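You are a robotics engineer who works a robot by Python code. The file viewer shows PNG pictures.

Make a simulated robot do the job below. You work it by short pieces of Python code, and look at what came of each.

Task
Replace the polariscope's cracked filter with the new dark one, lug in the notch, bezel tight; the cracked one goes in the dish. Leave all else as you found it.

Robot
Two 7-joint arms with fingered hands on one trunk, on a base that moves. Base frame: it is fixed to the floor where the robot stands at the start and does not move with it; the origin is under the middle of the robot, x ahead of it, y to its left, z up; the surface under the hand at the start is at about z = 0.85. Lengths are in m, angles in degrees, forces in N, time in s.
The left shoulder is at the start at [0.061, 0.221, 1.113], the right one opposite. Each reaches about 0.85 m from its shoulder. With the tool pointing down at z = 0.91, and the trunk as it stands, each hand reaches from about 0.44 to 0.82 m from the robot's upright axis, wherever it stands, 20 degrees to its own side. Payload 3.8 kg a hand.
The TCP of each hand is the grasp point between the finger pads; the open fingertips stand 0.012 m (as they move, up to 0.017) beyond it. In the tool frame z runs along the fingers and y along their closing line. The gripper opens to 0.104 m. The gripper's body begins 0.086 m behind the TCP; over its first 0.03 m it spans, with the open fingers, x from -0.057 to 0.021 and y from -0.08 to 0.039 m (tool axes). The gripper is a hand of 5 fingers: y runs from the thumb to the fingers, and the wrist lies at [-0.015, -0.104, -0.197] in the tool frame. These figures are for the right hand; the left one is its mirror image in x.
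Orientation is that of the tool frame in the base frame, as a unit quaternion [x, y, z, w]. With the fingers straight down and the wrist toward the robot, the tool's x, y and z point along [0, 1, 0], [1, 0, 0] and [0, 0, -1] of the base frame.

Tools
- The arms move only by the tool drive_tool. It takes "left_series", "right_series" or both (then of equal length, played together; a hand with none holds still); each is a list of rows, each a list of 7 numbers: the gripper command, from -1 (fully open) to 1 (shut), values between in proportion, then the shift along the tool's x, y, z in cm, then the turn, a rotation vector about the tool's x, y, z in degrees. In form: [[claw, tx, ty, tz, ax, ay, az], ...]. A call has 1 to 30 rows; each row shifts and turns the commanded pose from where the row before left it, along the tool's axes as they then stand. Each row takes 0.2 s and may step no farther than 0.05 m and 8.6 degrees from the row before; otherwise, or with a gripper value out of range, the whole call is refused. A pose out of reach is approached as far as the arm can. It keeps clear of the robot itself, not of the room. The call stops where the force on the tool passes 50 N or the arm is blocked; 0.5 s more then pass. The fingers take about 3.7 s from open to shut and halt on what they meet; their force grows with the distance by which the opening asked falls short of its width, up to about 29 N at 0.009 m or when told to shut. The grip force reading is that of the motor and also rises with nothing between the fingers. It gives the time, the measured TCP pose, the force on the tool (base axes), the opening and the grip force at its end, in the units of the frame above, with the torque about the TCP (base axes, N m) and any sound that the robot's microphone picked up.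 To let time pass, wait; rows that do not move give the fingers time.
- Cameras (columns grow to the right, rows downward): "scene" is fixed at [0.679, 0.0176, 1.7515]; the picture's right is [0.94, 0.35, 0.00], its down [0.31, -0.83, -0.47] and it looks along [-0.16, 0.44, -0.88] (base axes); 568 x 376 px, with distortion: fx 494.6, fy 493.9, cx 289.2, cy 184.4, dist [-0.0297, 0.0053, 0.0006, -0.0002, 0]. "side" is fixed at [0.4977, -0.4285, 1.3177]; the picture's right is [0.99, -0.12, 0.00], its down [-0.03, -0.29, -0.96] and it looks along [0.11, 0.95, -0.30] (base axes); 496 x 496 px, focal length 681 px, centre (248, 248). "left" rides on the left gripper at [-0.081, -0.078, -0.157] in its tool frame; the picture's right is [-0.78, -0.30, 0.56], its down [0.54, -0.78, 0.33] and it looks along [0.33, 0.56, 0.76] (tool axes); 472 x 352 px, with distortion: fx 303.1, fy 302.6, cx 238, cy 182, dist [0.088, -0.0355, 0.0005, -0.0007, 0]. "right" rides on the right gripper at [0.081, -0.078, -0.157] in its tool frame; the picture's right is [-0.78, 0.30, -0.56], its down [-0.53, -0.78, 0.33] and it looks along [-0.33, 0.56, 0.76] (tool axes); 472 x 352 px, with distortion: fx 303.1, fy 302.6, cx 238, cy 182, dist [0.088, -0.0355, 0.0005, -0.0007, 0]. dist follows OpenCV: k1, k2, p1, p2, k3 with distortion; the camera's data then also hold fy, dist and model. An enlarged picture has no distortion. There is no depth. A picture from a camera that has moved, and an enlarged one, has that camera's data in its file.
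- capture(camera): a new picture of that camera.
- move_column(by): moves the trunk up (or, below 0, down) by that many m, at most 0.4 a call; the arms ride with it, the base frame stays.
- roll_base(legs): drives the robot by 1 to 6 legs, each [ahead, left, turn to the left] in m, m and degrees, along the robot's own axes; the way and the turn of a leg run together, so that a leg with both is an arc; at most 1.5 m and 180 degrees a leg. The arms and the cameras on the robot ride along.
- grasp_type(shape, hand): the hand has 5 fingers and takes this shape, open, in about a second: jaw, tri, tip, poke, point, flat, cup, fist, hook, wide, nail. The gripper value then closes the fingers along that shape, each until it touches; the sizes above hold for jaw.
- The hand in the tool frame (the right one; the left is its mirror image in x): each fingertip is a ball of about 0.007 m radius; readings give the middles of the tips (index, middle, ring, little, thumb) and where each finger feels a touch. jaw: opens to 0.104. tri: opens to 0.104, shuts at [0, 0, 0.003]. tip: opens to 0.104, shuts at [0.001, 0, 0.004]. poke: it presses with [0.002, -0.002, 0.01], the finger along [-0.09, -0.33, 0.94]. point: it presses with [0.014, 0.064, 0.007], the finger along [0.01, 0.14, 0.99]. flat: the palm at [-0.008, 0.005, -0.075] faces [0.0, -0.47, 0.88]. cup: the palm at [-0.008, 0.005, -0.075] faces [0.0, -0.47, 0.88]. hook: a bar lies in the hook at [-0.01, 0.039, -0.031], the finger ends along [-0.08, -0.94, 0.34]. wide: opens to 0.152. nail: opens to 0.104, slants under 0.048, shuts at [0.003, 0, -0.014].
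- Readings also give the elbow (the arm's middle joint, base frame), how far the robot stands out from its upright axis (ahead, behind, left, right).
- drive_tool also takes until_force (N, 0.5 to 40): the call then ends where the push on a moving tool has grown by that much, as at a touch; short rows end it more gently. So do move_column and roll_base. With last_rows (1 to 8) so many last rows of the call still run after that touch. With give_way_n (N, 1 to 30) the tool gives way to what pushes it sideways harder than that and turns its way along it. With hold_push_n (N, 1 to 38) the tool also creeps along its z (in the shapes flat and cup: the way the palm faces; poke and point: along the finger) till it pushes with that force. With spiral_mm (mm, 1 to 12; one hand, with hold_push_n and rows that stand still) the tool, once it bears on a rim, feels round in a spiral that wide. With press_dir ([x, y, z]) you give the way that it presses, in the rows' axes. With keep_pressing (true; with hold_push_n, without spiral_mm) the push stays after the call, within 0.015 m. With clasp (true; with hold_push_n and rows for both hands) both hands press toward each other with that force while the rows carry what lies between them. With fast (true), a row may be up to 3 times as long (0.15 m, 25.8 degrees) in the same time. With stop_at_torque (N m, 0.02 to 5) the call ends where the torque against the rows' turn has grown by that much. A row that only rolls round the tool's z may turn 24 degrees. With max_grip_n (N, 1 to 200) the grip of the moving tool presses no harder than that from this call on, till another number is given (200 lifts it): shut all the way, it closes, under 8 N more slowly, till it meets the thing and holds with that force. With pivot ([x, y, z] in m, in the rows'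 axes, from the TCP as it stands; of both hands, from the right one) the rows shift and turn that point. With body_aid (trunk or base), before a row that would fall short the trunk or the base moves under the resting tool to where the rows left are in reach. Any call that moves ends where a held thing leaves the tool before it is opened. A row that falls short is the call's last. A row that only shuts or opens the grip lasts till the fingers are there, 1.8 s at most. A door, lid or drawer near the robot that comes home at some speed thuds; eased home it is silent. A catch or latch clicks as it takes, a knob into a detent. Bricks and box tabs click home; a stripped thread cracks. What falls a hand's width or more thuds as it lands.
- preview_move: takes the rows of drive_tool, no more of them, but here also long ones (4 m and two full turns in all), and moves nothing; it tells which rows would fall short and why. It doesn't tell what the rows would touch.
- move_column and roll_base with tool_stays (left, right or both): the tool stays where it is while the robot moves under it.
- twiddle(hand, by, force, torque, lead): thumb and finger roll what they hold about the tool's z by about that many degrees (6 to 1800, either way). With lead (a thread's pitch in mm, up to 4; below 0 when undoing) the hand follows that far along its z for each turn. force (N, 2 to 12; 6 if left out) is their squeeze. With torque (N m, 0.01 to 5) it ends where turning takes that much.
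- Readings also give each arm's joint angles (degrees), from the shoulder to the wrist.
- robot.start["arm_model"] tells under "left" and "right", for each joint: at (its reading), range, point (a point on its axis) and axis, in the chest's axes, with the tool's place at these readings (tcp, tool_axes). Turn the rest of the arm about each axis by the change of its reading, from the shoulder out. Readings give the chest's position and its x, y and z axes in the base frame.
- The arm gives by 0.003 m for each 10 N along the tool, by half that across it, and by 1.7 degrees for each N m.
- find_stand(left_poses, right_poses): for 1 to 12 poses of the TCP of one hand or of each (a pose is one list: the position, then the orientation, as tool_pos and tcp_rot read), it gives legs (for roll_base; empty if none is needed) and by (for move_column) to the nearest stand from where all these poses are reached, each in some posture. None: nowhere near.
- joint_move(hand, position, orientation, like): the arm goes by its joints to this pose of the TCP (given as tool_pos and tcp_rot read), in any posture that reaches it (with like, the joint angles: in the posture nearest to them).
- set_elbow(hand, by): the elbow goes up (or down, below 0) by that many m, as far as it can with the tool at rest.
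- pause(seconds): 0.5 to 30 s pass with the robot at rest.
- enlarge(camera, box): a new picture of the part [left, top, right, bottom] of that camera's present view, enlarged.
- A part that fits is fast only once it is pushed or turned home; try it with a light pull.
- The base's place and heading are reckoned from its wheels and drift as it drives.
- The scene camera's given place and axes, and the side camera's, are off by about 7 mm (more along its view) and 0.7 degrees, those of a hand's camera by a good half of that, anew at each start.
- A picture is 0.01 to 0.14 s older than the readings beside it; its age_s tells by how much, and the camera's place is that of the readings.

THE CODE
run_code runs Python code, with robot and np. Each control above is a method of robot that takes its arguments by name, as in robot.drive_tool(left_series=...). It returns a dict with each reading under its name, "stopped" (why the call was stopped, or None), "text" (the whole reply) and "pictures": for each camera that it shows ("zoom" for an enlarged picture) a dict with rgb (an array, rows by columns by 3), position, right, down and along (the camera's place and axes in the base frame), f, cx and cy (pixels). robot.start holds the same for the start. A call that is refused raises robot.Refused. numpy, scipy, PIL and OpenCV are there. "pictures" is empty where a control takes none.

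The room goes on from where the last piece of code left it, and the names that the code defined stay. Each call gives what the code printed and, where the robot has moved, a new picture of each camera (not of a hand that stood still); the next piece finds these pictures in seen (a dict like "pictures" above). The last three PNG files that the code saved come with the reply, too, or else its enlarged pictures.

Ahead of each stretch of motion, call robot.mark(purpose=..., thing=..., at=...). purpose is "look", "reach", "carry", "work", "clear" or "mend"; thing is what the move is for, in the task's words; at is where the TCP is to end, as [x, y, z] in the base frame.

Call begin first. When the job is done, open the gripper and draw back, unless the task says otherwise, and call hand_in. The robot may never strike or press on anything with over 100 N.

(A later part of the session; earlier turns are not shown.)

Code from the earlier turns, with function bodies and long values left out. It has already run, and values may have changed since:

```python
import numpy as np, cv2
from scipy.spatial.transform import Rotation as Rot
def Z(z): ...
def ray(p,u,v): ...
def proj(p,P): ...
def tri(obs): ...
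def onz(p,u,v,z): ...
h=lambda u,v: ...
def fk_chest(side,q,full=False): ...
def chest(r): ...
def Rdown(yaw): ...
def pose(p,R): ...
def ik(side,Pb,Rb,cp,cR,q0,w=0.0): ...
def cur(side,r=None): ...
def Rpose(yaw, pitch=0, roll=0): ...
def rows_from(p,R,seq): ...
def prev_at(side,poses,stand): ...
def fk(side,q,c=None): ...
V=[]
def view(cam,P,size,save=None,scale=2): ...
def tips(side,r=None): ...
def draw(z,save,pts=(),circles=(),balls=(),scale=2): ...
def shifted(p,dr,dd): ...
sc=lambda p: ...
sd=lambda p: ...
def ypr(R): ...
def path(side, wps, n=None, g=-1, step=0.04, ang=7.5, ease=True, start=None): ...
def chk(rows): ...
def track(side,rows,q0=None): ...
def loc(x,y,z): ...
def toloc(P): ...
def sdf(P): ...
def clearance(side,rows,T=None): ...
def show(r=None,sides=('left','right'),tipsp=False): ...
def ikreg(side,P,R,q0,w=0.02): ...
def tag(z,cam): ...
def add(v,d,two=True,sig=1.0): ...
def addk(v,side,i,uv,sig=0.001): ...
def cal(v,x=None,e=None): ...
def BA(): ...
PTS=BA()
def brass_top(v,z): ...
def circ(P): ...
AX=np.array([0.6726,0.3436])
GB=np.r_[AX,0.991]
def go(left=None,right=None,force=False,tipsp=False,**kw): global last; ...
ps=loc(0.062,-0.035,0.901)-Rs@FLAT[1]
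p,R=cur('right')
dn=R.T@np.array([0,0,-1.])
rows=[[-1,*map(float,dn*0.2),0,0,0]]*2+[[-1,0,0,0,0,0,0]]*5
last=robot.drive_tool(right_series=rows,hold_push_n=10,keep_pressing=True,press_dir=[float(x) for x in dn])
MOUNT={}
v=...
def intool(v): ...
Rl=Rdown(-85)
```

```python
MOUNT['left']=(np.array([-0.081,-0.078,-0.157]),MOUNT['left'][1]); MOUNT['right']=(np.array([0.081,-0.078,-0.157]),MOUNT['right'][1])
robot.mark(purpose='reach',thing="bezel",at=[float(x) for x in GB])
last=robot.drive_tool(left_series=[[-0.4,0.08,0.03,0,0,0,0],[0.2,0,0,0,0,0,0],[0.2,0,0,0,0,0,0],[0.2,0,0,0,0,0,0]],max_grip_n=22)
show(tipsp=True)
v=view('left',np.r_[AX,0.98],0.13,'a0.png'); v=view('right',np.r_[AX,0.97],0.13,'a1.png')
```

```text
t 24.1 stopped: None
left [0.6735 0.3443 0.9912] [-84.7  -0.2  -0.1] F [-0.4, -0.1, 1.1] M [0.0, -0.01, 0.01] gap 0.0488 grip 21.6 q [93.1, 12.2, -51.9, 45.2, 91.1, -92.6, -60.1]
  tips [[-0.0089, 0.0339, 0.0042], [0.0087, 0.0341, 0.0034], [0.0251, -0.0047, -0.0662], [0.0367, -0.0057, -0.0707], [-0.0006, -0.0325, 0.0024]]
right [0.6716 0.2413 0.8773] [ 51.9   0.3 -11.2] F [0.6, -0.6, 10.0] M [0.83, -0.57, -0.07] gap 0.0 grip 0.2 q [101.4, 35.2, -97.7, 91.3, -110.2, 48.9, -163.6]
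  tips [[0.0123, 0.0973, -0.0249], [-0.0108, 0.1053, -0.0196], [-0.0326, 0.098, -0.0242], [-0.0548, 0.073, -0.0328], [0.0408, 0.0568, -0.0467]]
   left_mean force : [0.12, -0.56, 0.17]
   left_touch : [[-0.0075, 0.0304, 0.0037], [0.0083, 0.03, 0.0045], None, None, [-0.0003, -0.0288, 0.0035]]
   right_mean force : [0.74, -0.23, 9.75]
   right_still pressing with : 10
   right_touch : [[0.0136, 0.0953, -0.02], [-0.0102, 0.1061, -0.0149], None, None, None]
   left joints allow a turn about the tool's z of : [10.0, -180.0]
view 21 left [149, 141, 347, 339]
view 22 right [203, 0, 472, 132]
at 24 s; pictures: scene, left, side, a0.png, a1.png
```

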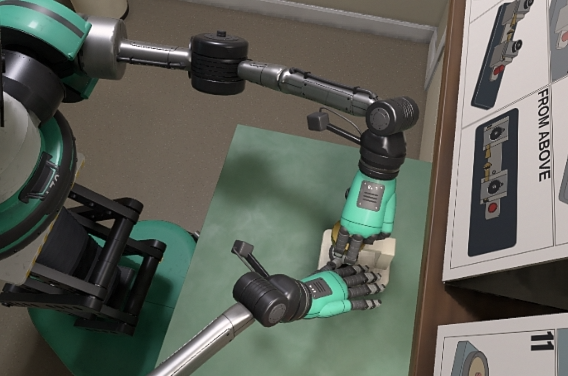

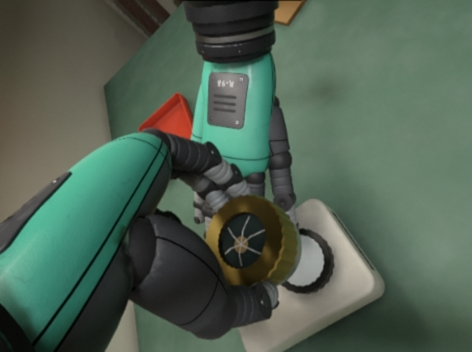

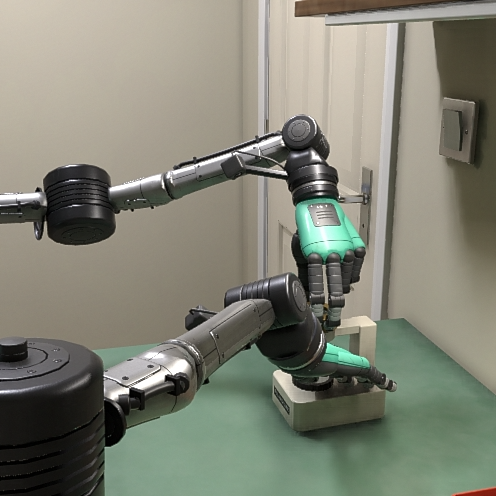

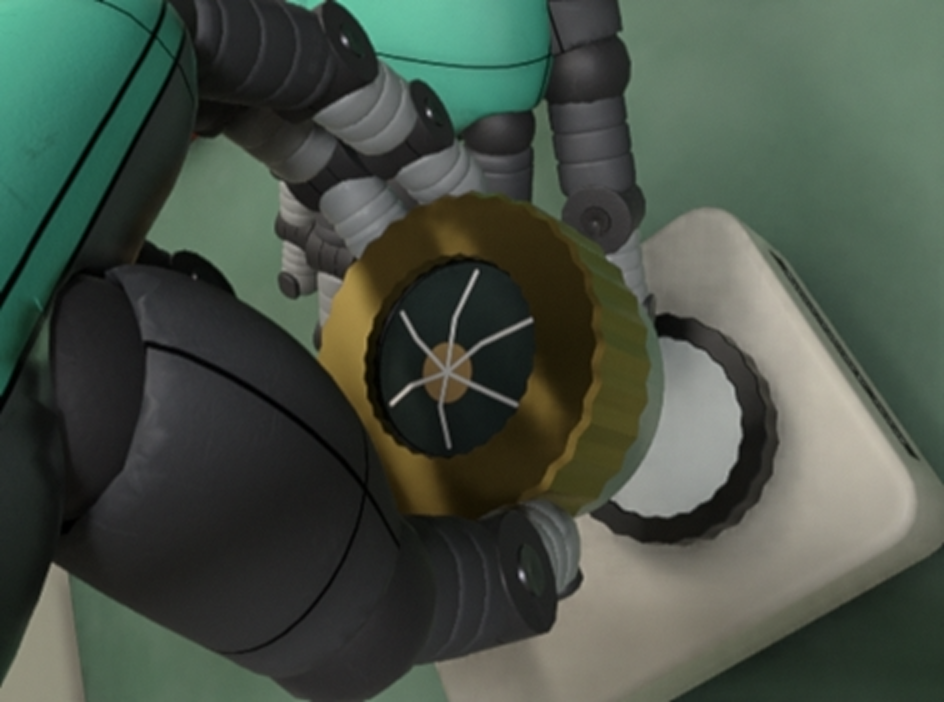

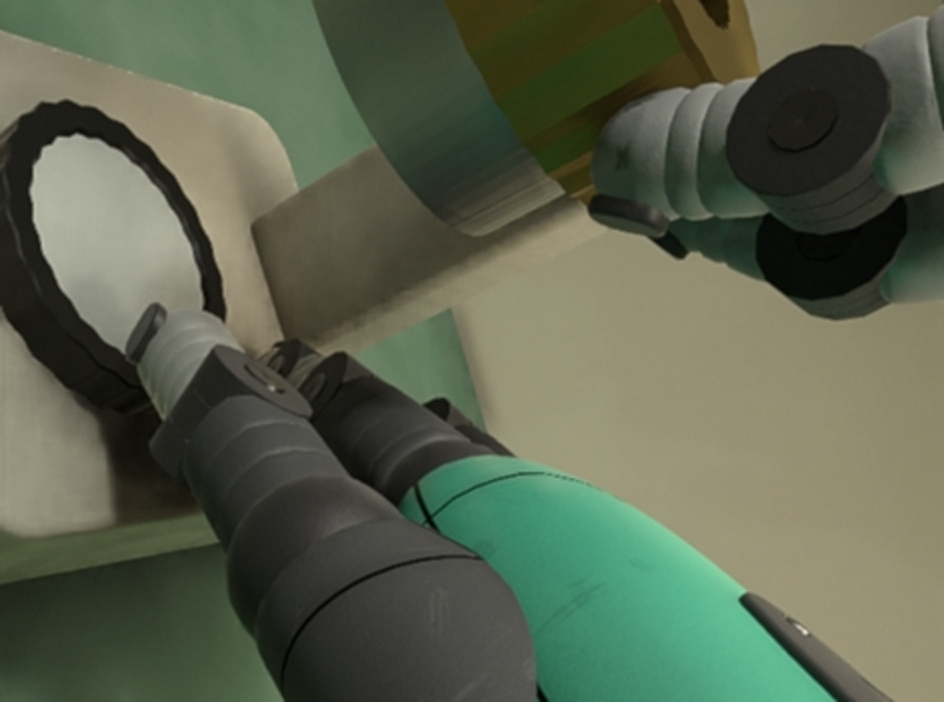

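```python
PIV=[0.0002,0.0012,0.0]
robot.mark(purpose='work',thing="bezel, unscrewed",at=[float(x) for x in GB])
rows=[[0.2,0,0,-0.004,0,0,-a] for a in (2,3,4,5,6,6,4)]
go(left=rows,pivot=PIV,stop_at_torque=0.8,tipsp=True); show(sides=('right',))
v=view('left',np.r_[AX,0.98],0.13,'a0.png')
v=view('side',np.r_[AX,0.94],0.2); draw(cal(v),'a1.png',pts=[PTS[k] for k in ('L1','L2','L3','L4')])
```

```text
t 25.9 stopped: None
left [0.6736 0.344  0.9913] [-54.7  -0.    0.3] F [0.7, -0.9, 1.4] M [0.08, 0.09, -0.03] gap 0.0486 grip 21.7 q [87.9, 23.3, -54.8, 70.1, 81.2, -79.0, -21.8]
  tips [[-0.0078, 0.0345, 0.0044], [0.0104, 0.032, 0.0037], [0.0251, -0.0047, -0.0662], [0.0367, -0.0057, -0.0707], [-0.0019, -0.0344, 0.0033]]
   left_touch : [[-0.0082, 0.0305, 0.0029], [0.0084, 0.0292, 0.0044], None, None, [-0.0026, -0.0296, 0.0028]]
   right_still pressing with : 10
   right_touch : [[0.0128, 0.0957, -0.0196], [-0.0101, 0.106, -0.0148], None, None, None]
   left joints allow a turn about the tool's z of : [40.0, -150.0]
t 25.9 stopped: None
right [0.6715 0.2414 0.8775] [ 52.    0.5 -11.2] F [1.5, 0.3, 9.7] M [0.72, -0.53, -0.07] gap 0.0 grip 0.1 q [101.5, 35.3, -97.7, 91.5, -110.3, 48.8, -163.6]
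   left_touch : [[-0.0082, 0.0305, 0.0029], [0.0084, 0.0292, 0.0044], None, None, [-0.0026, -0.0296, 0.0028]]
   right_still pressing with : 10
   right_touch : [[0.0128, 0.0957, -0.0196], [-0.0101, 0.106, -0.0148], None, None, None]
   left joints allow a turn about the tool's z of : [40.0, -150.0]
view 23 left [150, 142, 348, 340]
view 24 side [236, 269, 393, 427]
at 26 s; pictures: scene, left, side, a0.png, a1.png
```

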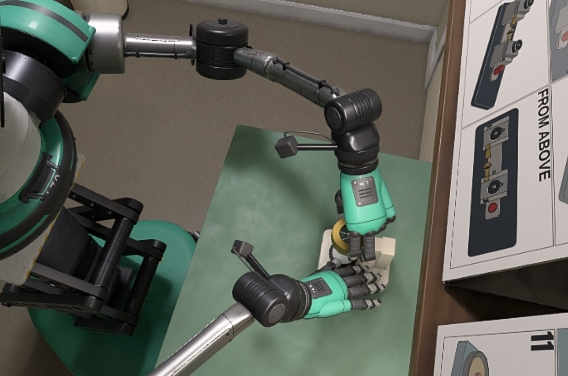

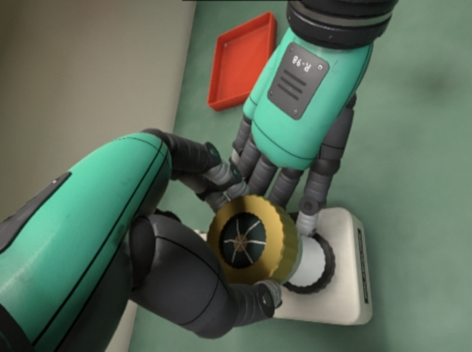

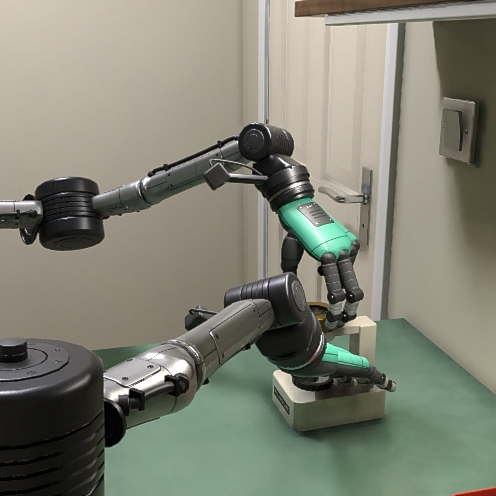

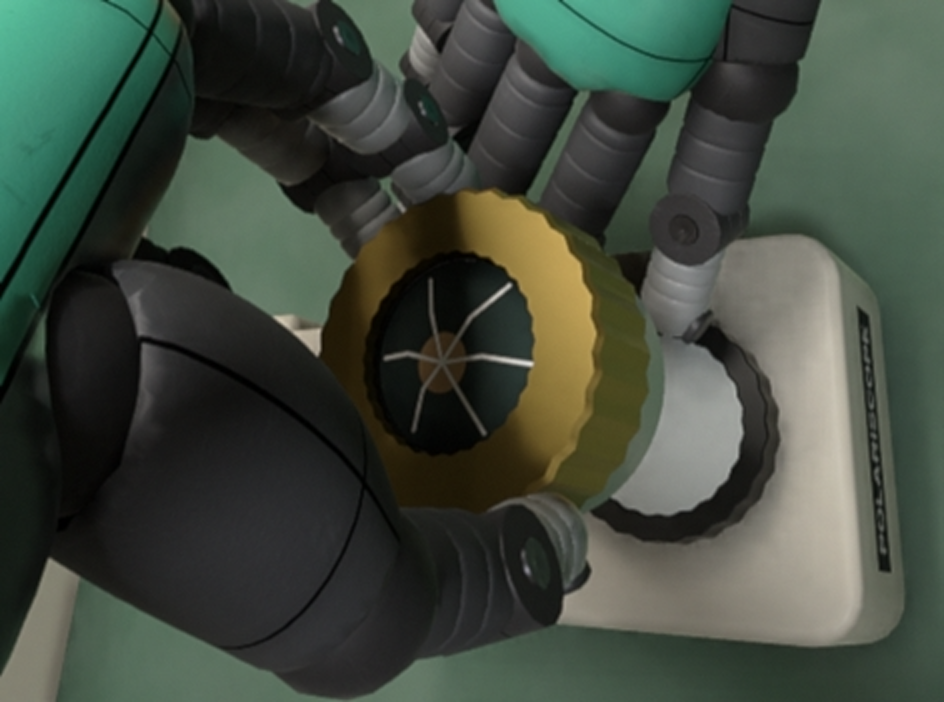

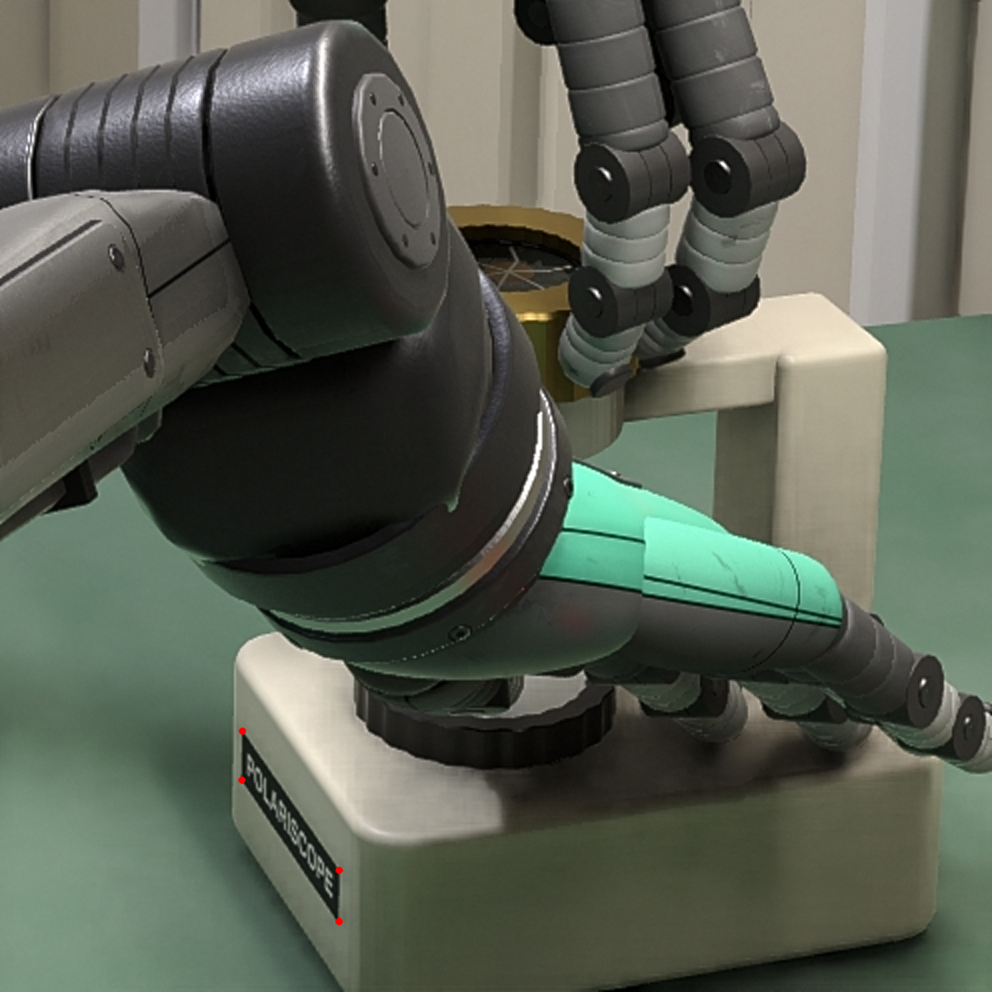

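```python
def prof(total,n):
    u=np.linspace(0,1,n+1); u=0.45*u+0.55*(3*u**2-2*u**3); return np.diff(u)*total
def turn_rows(total,g,pitch,n):
    # total>0: counter-clockwise from above
    return [[g,0,0,float(-a/360*pitch/10),0,0,float(-a)] for a in prof(total,n)]
rows=turn_rows(150,0.2,4.0,14)+[[0.2,0,0,0,0,0,0]]*2
go(left=rows,pivot=PIV,stop_at_torque=0.5,tipsp=True); print(last['right_contact_force'])
v=view('left',np.r_[AX,0.98],0.13,'a0.png')
v=view('side',np.r_[AX,0.94],0.2); draw(cal(v),'a1.png',pts=[PTS[k] for k in ('L1','L2','L3','L4')],circles=[(np.r_[AX,0.994],0.0295),(np.r_[AX,0.974],0.03)])
v=view('right',np.r_[AX,0.97],0.13,'a2.png')
```

```text
t 29.8 stopped: None
left [0.6748 0.3434 0.9913] [95.4  0.2 -0.2] F [-1.4, 0.6, -1.6] M [-0.1, -0.02, -0.03] gap 0.0483 grip 20.7 q [108.8, -18.3, -94.3, 16.2, 65.2, -114.0, 114.1]
  tips [[-0.0089, 0.0341, 0.0041], [0.0082, 0.0337, 0.0039], [0.0251, -0.0047, -0.0662], [0.0367, -0.0057, -0.0707], [0.0004, -0.0335, 0.0026]]
   left_mean force : [-2.55, 1.79, -2.24]
   left_touch : [[-0.008, 0.0296, 0.0039], [0.0068, 0.0303, 0.0044], None, None, [0.0001, -0.029, 0.0037]]
   right_mean force : [-0.34, -0.74, 9.65]
   right_still pressing with : 10
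   right_touch : [[0.0128, 0.0965, -0.0196], [-0.0104, 0.106, -0.0148], None, None, None]
   left joints allow a turn about the tool's z of : [0.0, 0.0]
[0.5, -0.4, 9.5]
view 25 left [150, 141, 347, 338]
view 26 side [236, 269, 393, 427]
view 27 right [204, 0, 472, 132]
at 30 s; pictures: scene, left, side, a0.png, a1.png, a2.png
```

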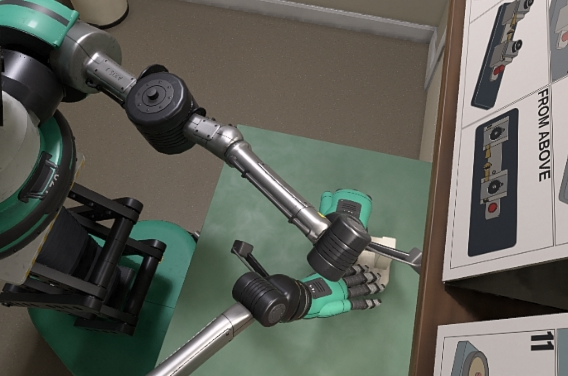

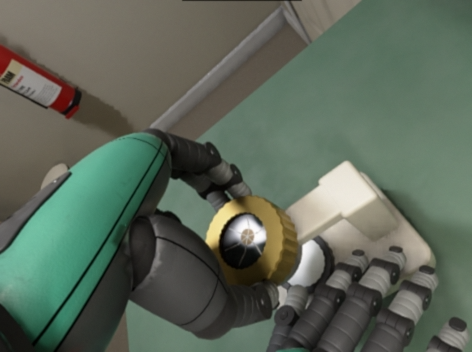

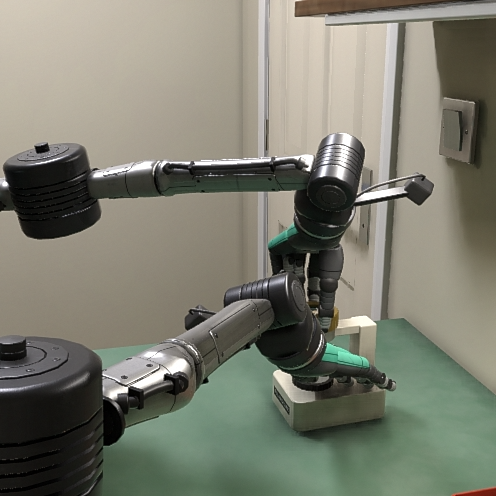

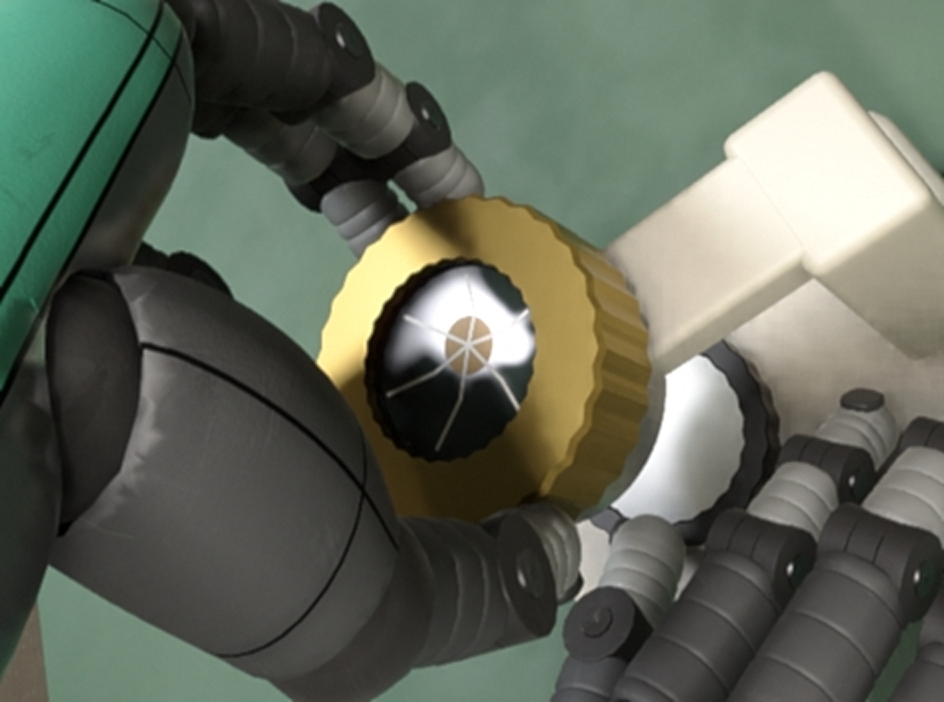

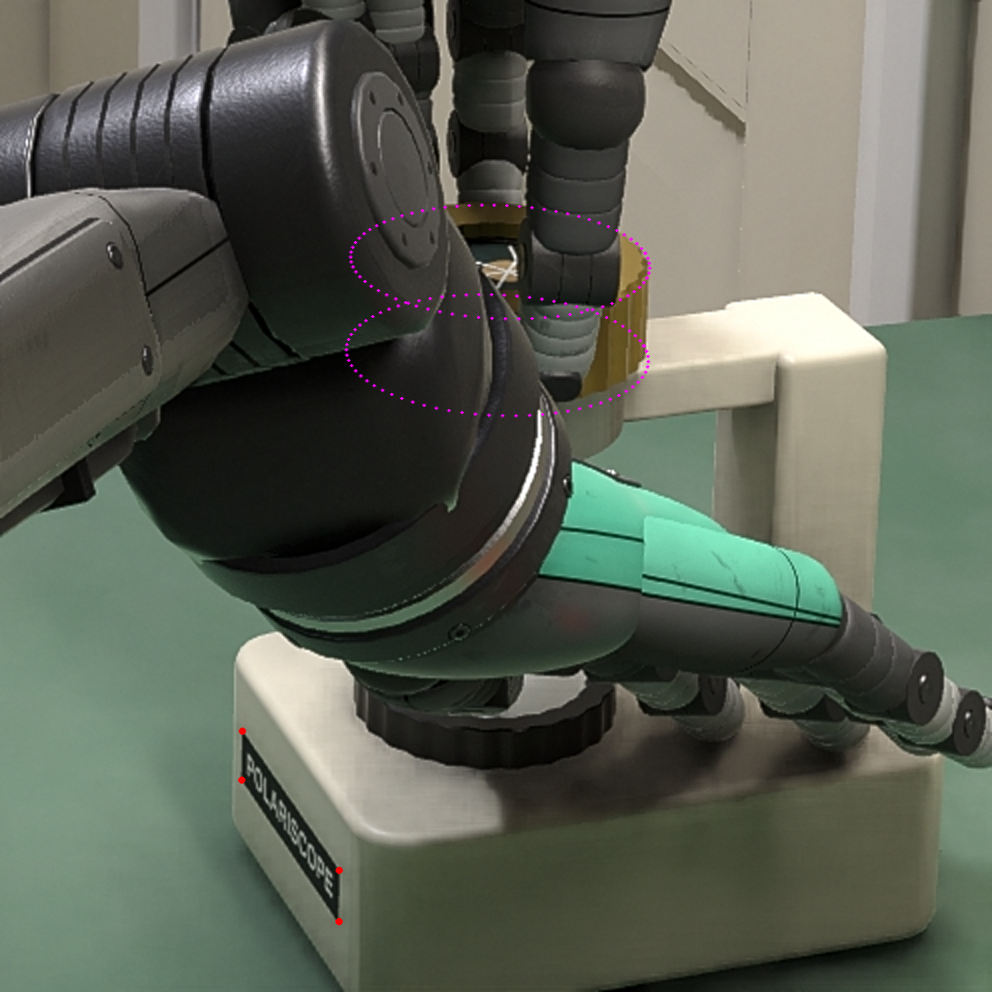

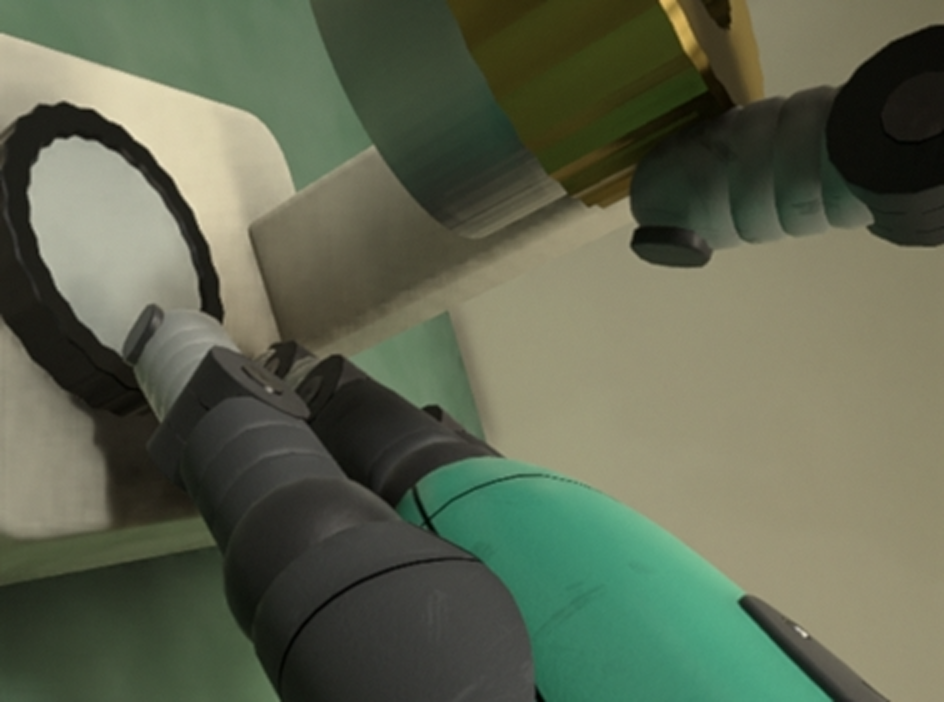

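```python
def base_shift(side,d):
    return list(map(float,cur(side)[1].T@np.array(d)*100))
STILL=lambda g:[g,0,0,0,0,0,0]
rows=[STILL(-0.35)]+turn_rows(-180,-0.35,0,13)
rows[1][1:4]=base_shift('left',[-0.0003,0.0002,-0.0008])
rows+=[STILL(0.2),STILL(0.2)]
go(left=rows,pivot=PIV,max_grip_n=15,tipsp=True)
rows=turn_rows(170,0.2,3.6,15)+[STILL(0.2)]*2
go(left=rows,pivot=PIV,stop_at_torque=0.5,tipsp=True); print(last['right_contact_force'])
v=view('side',np.r_[AX,0.94],0.2); draw(cal(v),'a1.png',pts=[PTS[k] for k in ('L1','L2','L3','L4')],circles=[(np.r_[AX,0.994],0.0295),(np.r_[AX,0.976],0.03)])
v=view('right',np.r_[AX,0.97],0.13,'a2.png')
```

```text
t 35.3 stopped: None
left [0.6733 0.3444 0.9928] [-84.7  -0.2   0.1] F [0.4, -2.0, 0.7] M [0.0, -0.01, 0.03] gap 0.0519 grip 15.2 q [99.9, 15.8, -70.5, 45.1, 108.3, -85.9, -61.5]
  tips [[-0.0089, 0.0341, 0.0041], [0.0082, 0.0337, 0.0039], [0.0252, -0.0069, -0.0632], [0.0356, -0.0069, -0.0675], [0.0004, -0.0335, 0.0026]]
   left_mean force : [-0.45, -1.06, -0.13]
   left_touch : [[-0.0078, 0.0291, 0.0045], [0.0083, 0.0305, 0.0047], None, None, [0.0005, -0.0287, 0.0023]]
   right_mean force : [0.34, -0.57, 9.8]
   right_still pressing with : 10
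   right_touch : [[0.0126, 0.0962, -0.0192], [-0.0102, 0.1058, -0.0154], None, None, None]
   left joints allow a turn about the tool's z of : [10.0, -180.0]
t 39.2 stopped: None
left [0.6722 0.3427 0.993 ] [85.2  0.  -0.3] F [0.0, 2.4, -0.7] M [-0.12, 0.02, -0.02] gap 0.0517 grip 14.3 q [110.0, -5.9, -93.8, 40.2, 66.9, -113.4, 116.4]
  tips [[-0.0089, 0.0341, 0.0041], [0.0092, 0.034, 0.0034], [0.025, -0.0035, -0.0654], [0.0368, -0.006, -0.0709], [0.0004, -0.0335, 0.0026]]
   left_mean force : [-0.96, 2.02, -0.95]
   left_touch : [[-0.0082, 0.0293, 0.0036], [0.0084, 0.0282, 0.0035], None, None, [-0.0001, -0.0283, 0.0034]]
   right_mean force : [-0.02, -0.52, 10.92]
   right_still pressing with : 10
   right_touch : [[0.012, 0.0947, -0.018], [-0.0105, 0.1048, -0.0143], None, None, None]
   left joints allow a turn about the tool's z of : [180.0, -10.0]
[-0.7, -0.8, 11.1]
view 28 side [236, 269, 393, 427]
view 29 right [201, 0, 472, 135]
at 39 s; pictures: scene, left, side, a1.png, a2.png
```

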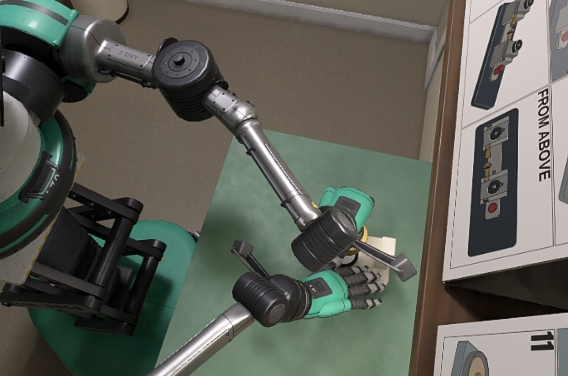

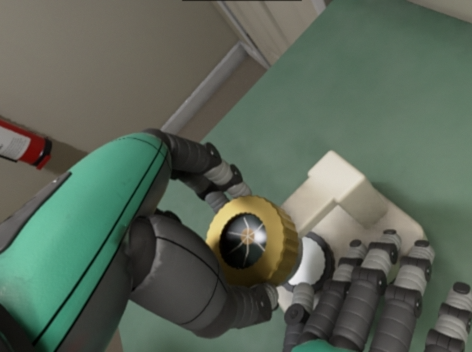

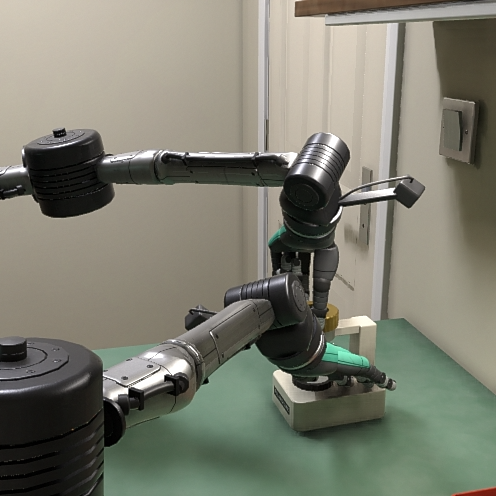

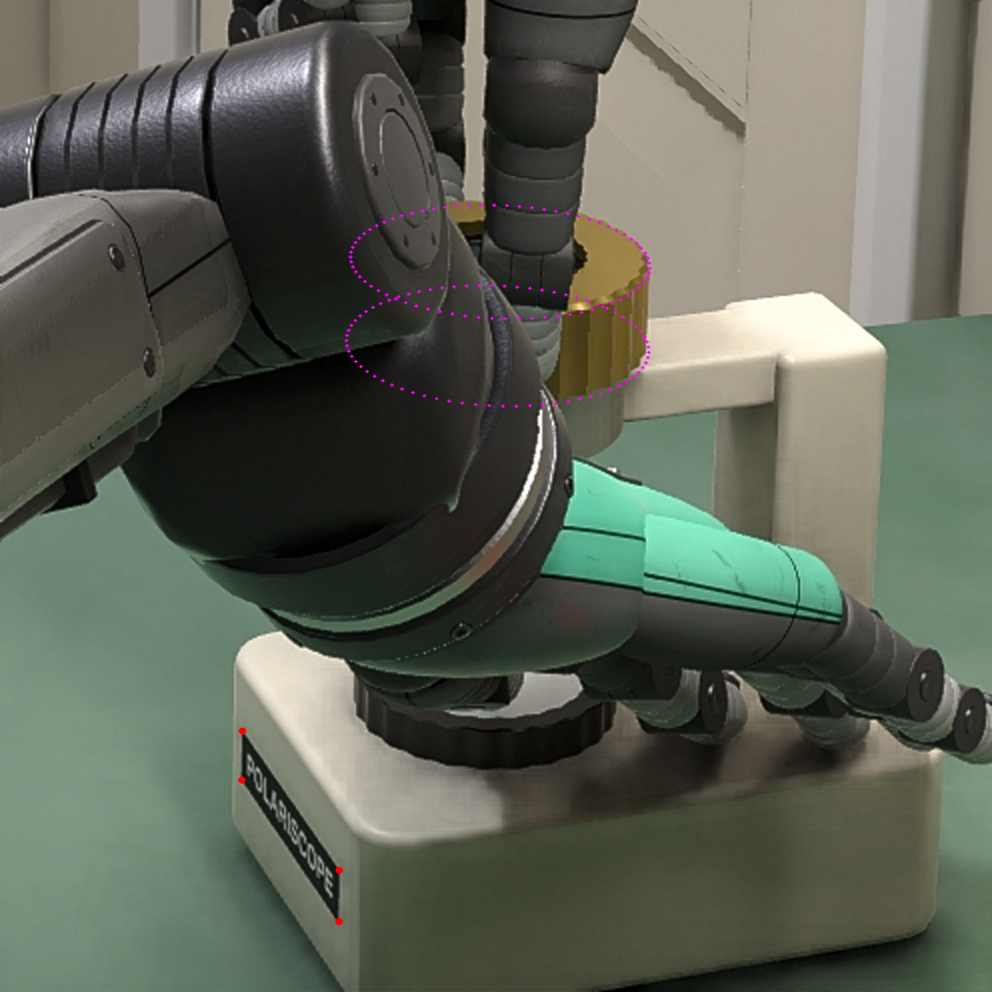

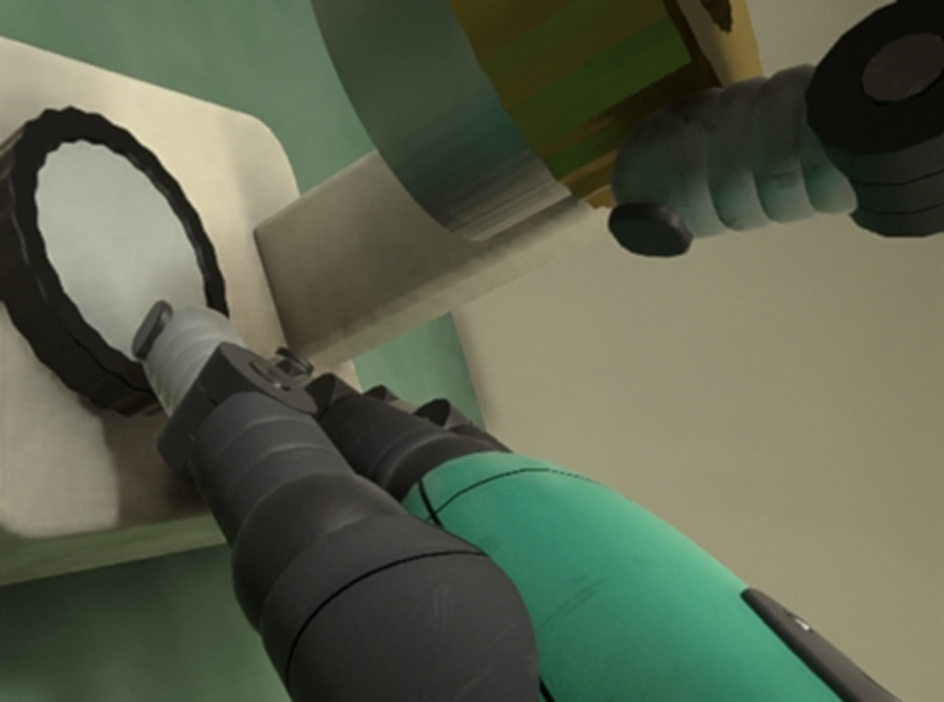

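```python
rows=[[0.2,0,0,-0.1,0,0,0]]*2+[STILL(0.2)]*2
go(left=rows,until_force=3)
v=view('side',np.r_[AX,0.98],0.1); draw(cal(v),'a1.png',circles=[(np.r_[AX,0.994],0.0295),(np.r_[AX,0.976],0.03)])
print(last['right_fingertips'])
```

```text
t 40.3 stopped: stopped in row 3 (left hand): the force on the tool changed by as much as was asked; the commanded pose now lies on the row's line, as far along as the tool got
left [0.6723 0.3426 0.993 ] [85.2  0.1 -0.3] F [-2.4, 2.6, -1.5] M [-0.1, 0.03, -0.01] gap 0.0517 grip 15.1 q [110.0, -6.0, -93.7, 40.0, 66.8, -113.3, 116.2]
   left_touch : [[-0.0075, 0.029, 0.0044], [0.0069, 0.029, 0.0039], None, None, [0.0001, -0.0287, 0.0036]]
   right_still pressing with : 10
   right_touch : [[0.0131, 0.0966, -0.0214], [-0.0101, 0.1072, -0.0154], None, None, None]
   left joints allow a turn about the tool's z of : [180.0, -10.0]
   stopped in row 3 (left hand) : the force on the tool changed by as much as was asked; the commanded pose now lies on the row's line, as far along as the tool got
view 30 side [274, 278, 357, 360]
[[0.0116, 0.0978, -0.026], [-0.0114, 0.107, -0.0212], [-0.0326, 0.098, -0.0242], [-0.0553, 0.0738, -0.0339], [0.0408, 0.0568, -0.0467]]
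at 40 s; pictures: scene, right, side, a1.png
```

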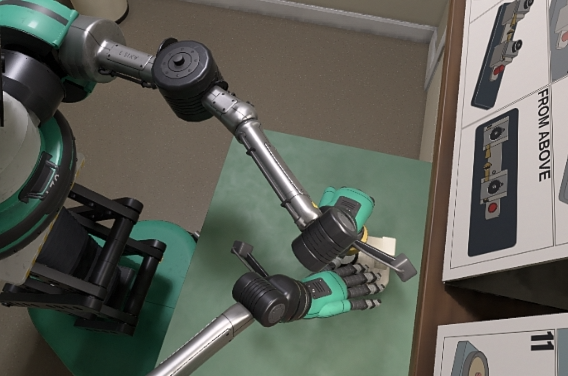

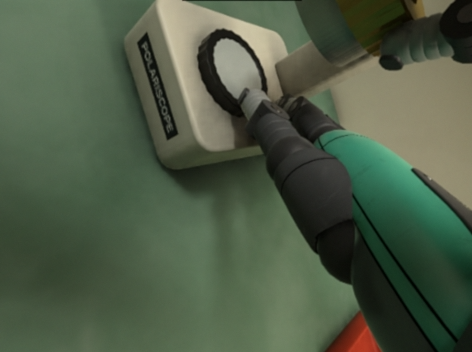

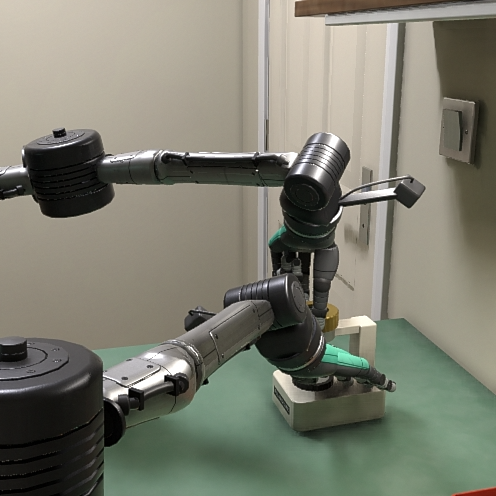

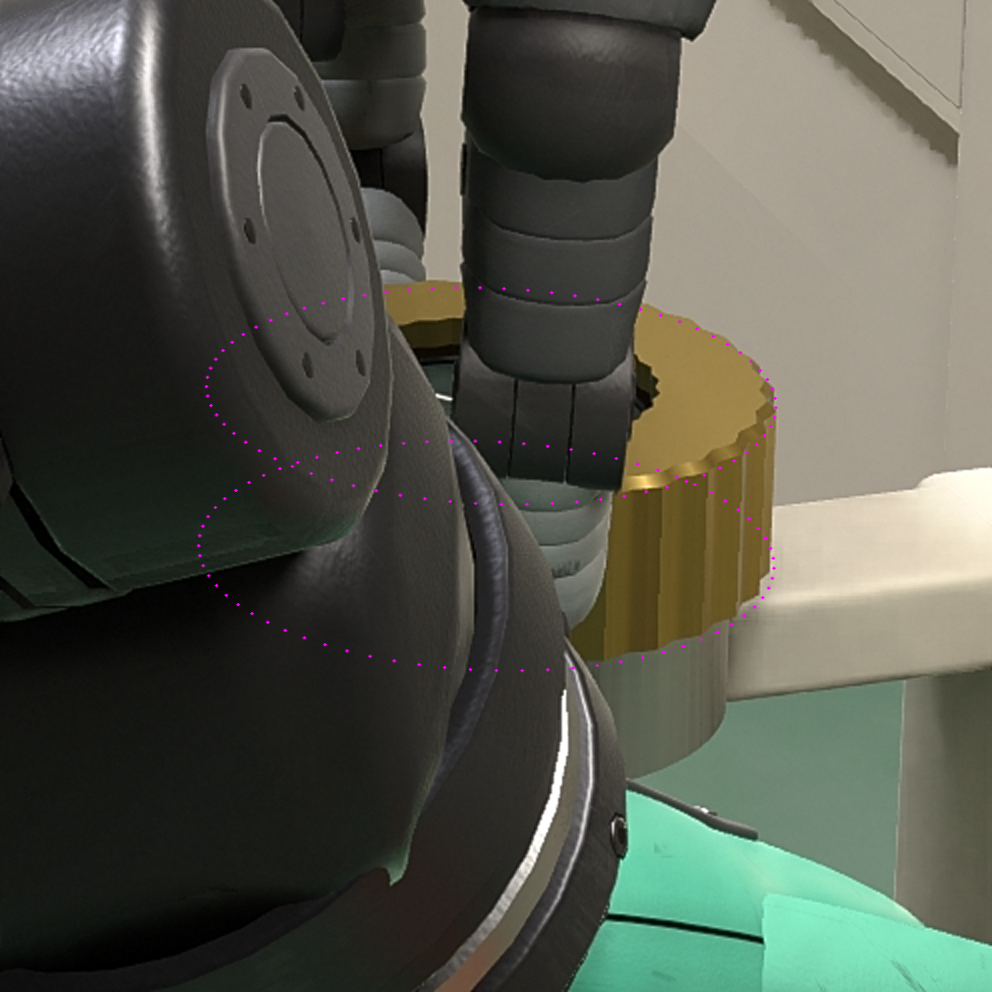

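```python
rows=[STILL(-0.35)]+turn_rows(-170,-0.35,0,12)
rows[1][1:4]=base_shift('left',[-0.0002,0.0003,-0.0010])
rows+=[STILL(0.2),STILL(0.2)]
PIV=[0.0002,0.0010,0]
go(left=rows,pivot=PIV)
rows=turn_rows(170,0.2,4.6,15)+[STILL(0.2)]*3
go(left=rows,pivot=PIV,stop_at_torque=0.5); print(last['right_contact_force'])
v=view('side',np.r_[AX,0.98],0.1); draw(cal(v),'a1.png',circles=[(np.r_[AX,0.994],0.0295),(np.r_[AX,0.976],0.03)])
```

```text
t 45.6 stopped: None
left [0.6727 0.3422 0.9923] [-85.    0.    0.5] F [1.3, -2.1, 0.2] M [-0.06, -0.02, 0.02] gap 0.0514 grip 15.7 q [99.9, 16.3, -71.1, 46.0, 109.1, -85.4, -61.4]
   left_mean force : [0.6, -1.29, -0.06]
   left_touch : [[-0.0082, 0.0288, 0.0044], [0.0083, 0.0289, 0.004], None, None, [0.0001, -0.0289, 0.003]]
   right_mean force : [-0.11, -0.97, 10.41]
   right_still pressing with : 10
   right_touch : [[0.0136, 0.0964, -0.0201], [-0.0092, 0.105, -0.0145], None, None, None]
   left joints allow a turn about the tool's z of : [10.0, -180.0]
t 49.7 stopped: None
left [0.6726 0.343  0.9934] [85.3 -0.1 -0.2] F [1.7, 2.6, -3.5] M [0.0, 0.0, -0.03] gap 0.0505 grip 15.1 q [110.1, -5.9, -93.5, 40.1, 66.7, -113.5, 116.2]
   left_mean force : [1.16, 1.39, -2.89]
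   left_touch : [[-0.0085, 0.0282, 0.0043], [0.0072, 0.0296, 0.0049], None, None, [0.0, -0.0299, 0.0027]]
   right_mean force : [-0.47, -1.19, 10.03]
   right_still pressing with : 10
   right_touch : [[0.0119, 0.0963, -0.0192], [-0.0107, 0.1058, -0.0149], None, None, None]
   left joints allow a turn about the tool's z of : [180.0, -10.0]
[-2.3, -2.1, 11.6]
view 31 side [274, 278, 357, 360]
at 50 s; pictures: scene, right, side, a1.png
```

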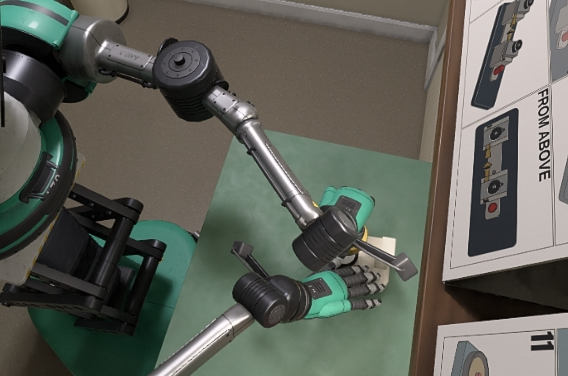

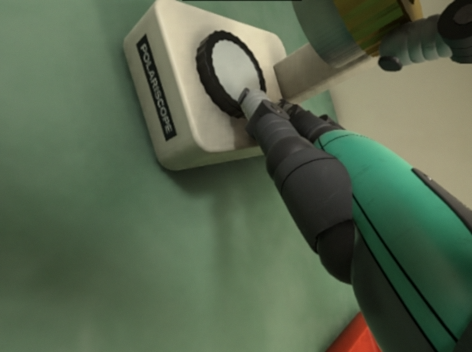

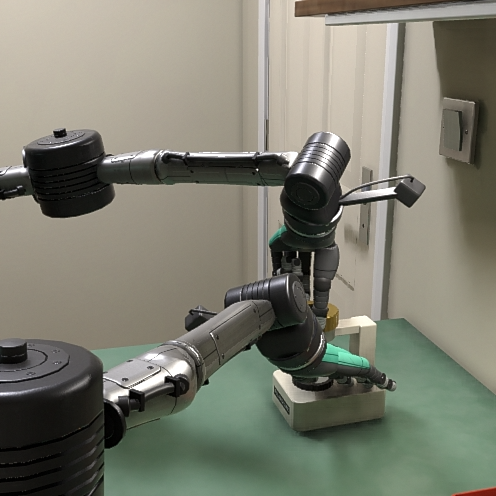

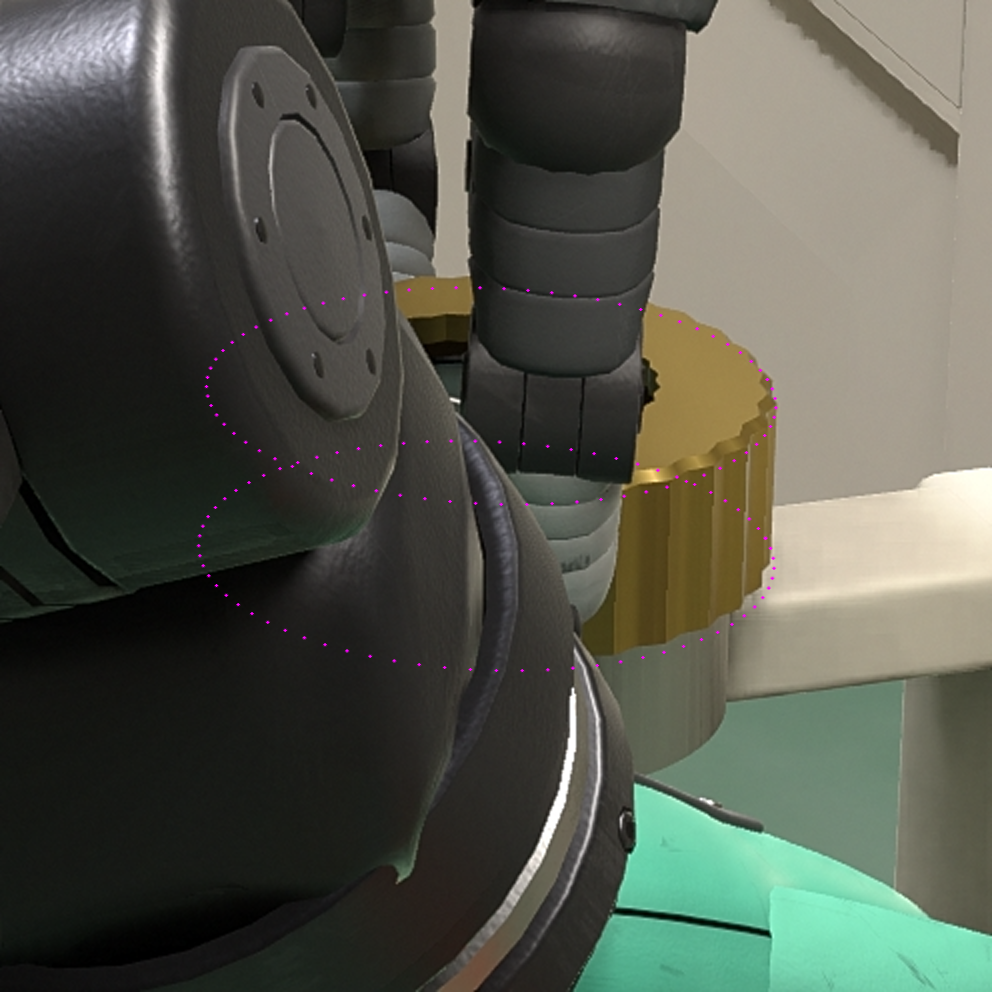

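```python
def undo_stroke(shift):
    rows=[STILL(-0.35)]+turn_rows(-170,-0.35,0,12)
    rows[1][1:4]=base_shift('left',shift)
    rows+=[STILL(0.2),STILL(0.2)]
    go(left=rows,pivot=PIV)
    rows=turn_rows(170,0.2,4.6,15)+[STILL(0.2)]*3
    go(left=rows,pivot=PIV,stop_at_torque=0.5); print(last['right_contact_force'],last['right_tool_pos'])
    v=view('side',np.r_[AX,0.98],0.1); draw(cal(v),'a1.png',circles=[(np.r_[AX,0.994],0.0295),(np.r_[AX,0.976],0.03)])
undo_stroke([0.0002,0,-0.0014])
```

```text
t 55.8 stopped: None
left [0.6715 0.3439 0.9932] [-85.1  -0.1   0.2] F [0.0, -2.7, -0.1] M [-0.02, 0.02, -0.04] gap 0.0518 grip 14.6 q [100.1, 16.2, -70.8, 45.9, 109.1, -85.7, -61.3]
   left_mean force : [-0.57, -1.09, 0.01]
   left_touch : [[-0.0073, 0.0288, 0.0037], [0.0077, 0.0295, 0.0041], None, None, [-0.0001, -0.0291, 0.0035]]
   right_mean force : [0.28, -0.28, 10.05]
   right_still pressing with : 10
   right_touch : [[0.0132, 0.0958, -0.0196], [-0.0098, 0.1062, -0.0158], None, None, None]
   left joints allow a turn about the tool's z of : [10.0, -180.0]
t 59.9 stopped: None
left [0.6735 0.3437 0.9945] [85.3  0.1 -0.3] F [1.6, 0.1, -4.8] M [0.01, 0.03, 0.02] gap 0.0507 grip 15.1 q [110.1, -6.0, -93.6, 39.9, 66.7, -113.5, 116.1]
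   left_mean force : [2.23, 1.07, -4.72]
   left_touch : [[-0.0075, 0.0291, 0.0036], [0.0079, 0.0291, 0.0041], None, None, [-0.0001, -0.0292, 0.0027]]
   right_mean force : [-1.57, -1.44, 10.8]
   right_still pressing with : 10
   right_touch : [[0.0133, 0.0959, -0.0195], [-0.0103, 0.1064, -0.0155], None, None, None]
   left joints allow a turn about the tool's z of : [180.0, -10.0]
[-0.8, -0.3, 10.2] [0.671, 0.2402, 0.8772]
view 32 side [274, 278, 357, 360]
at 60 s; pictures: scene, side, a1.png
```

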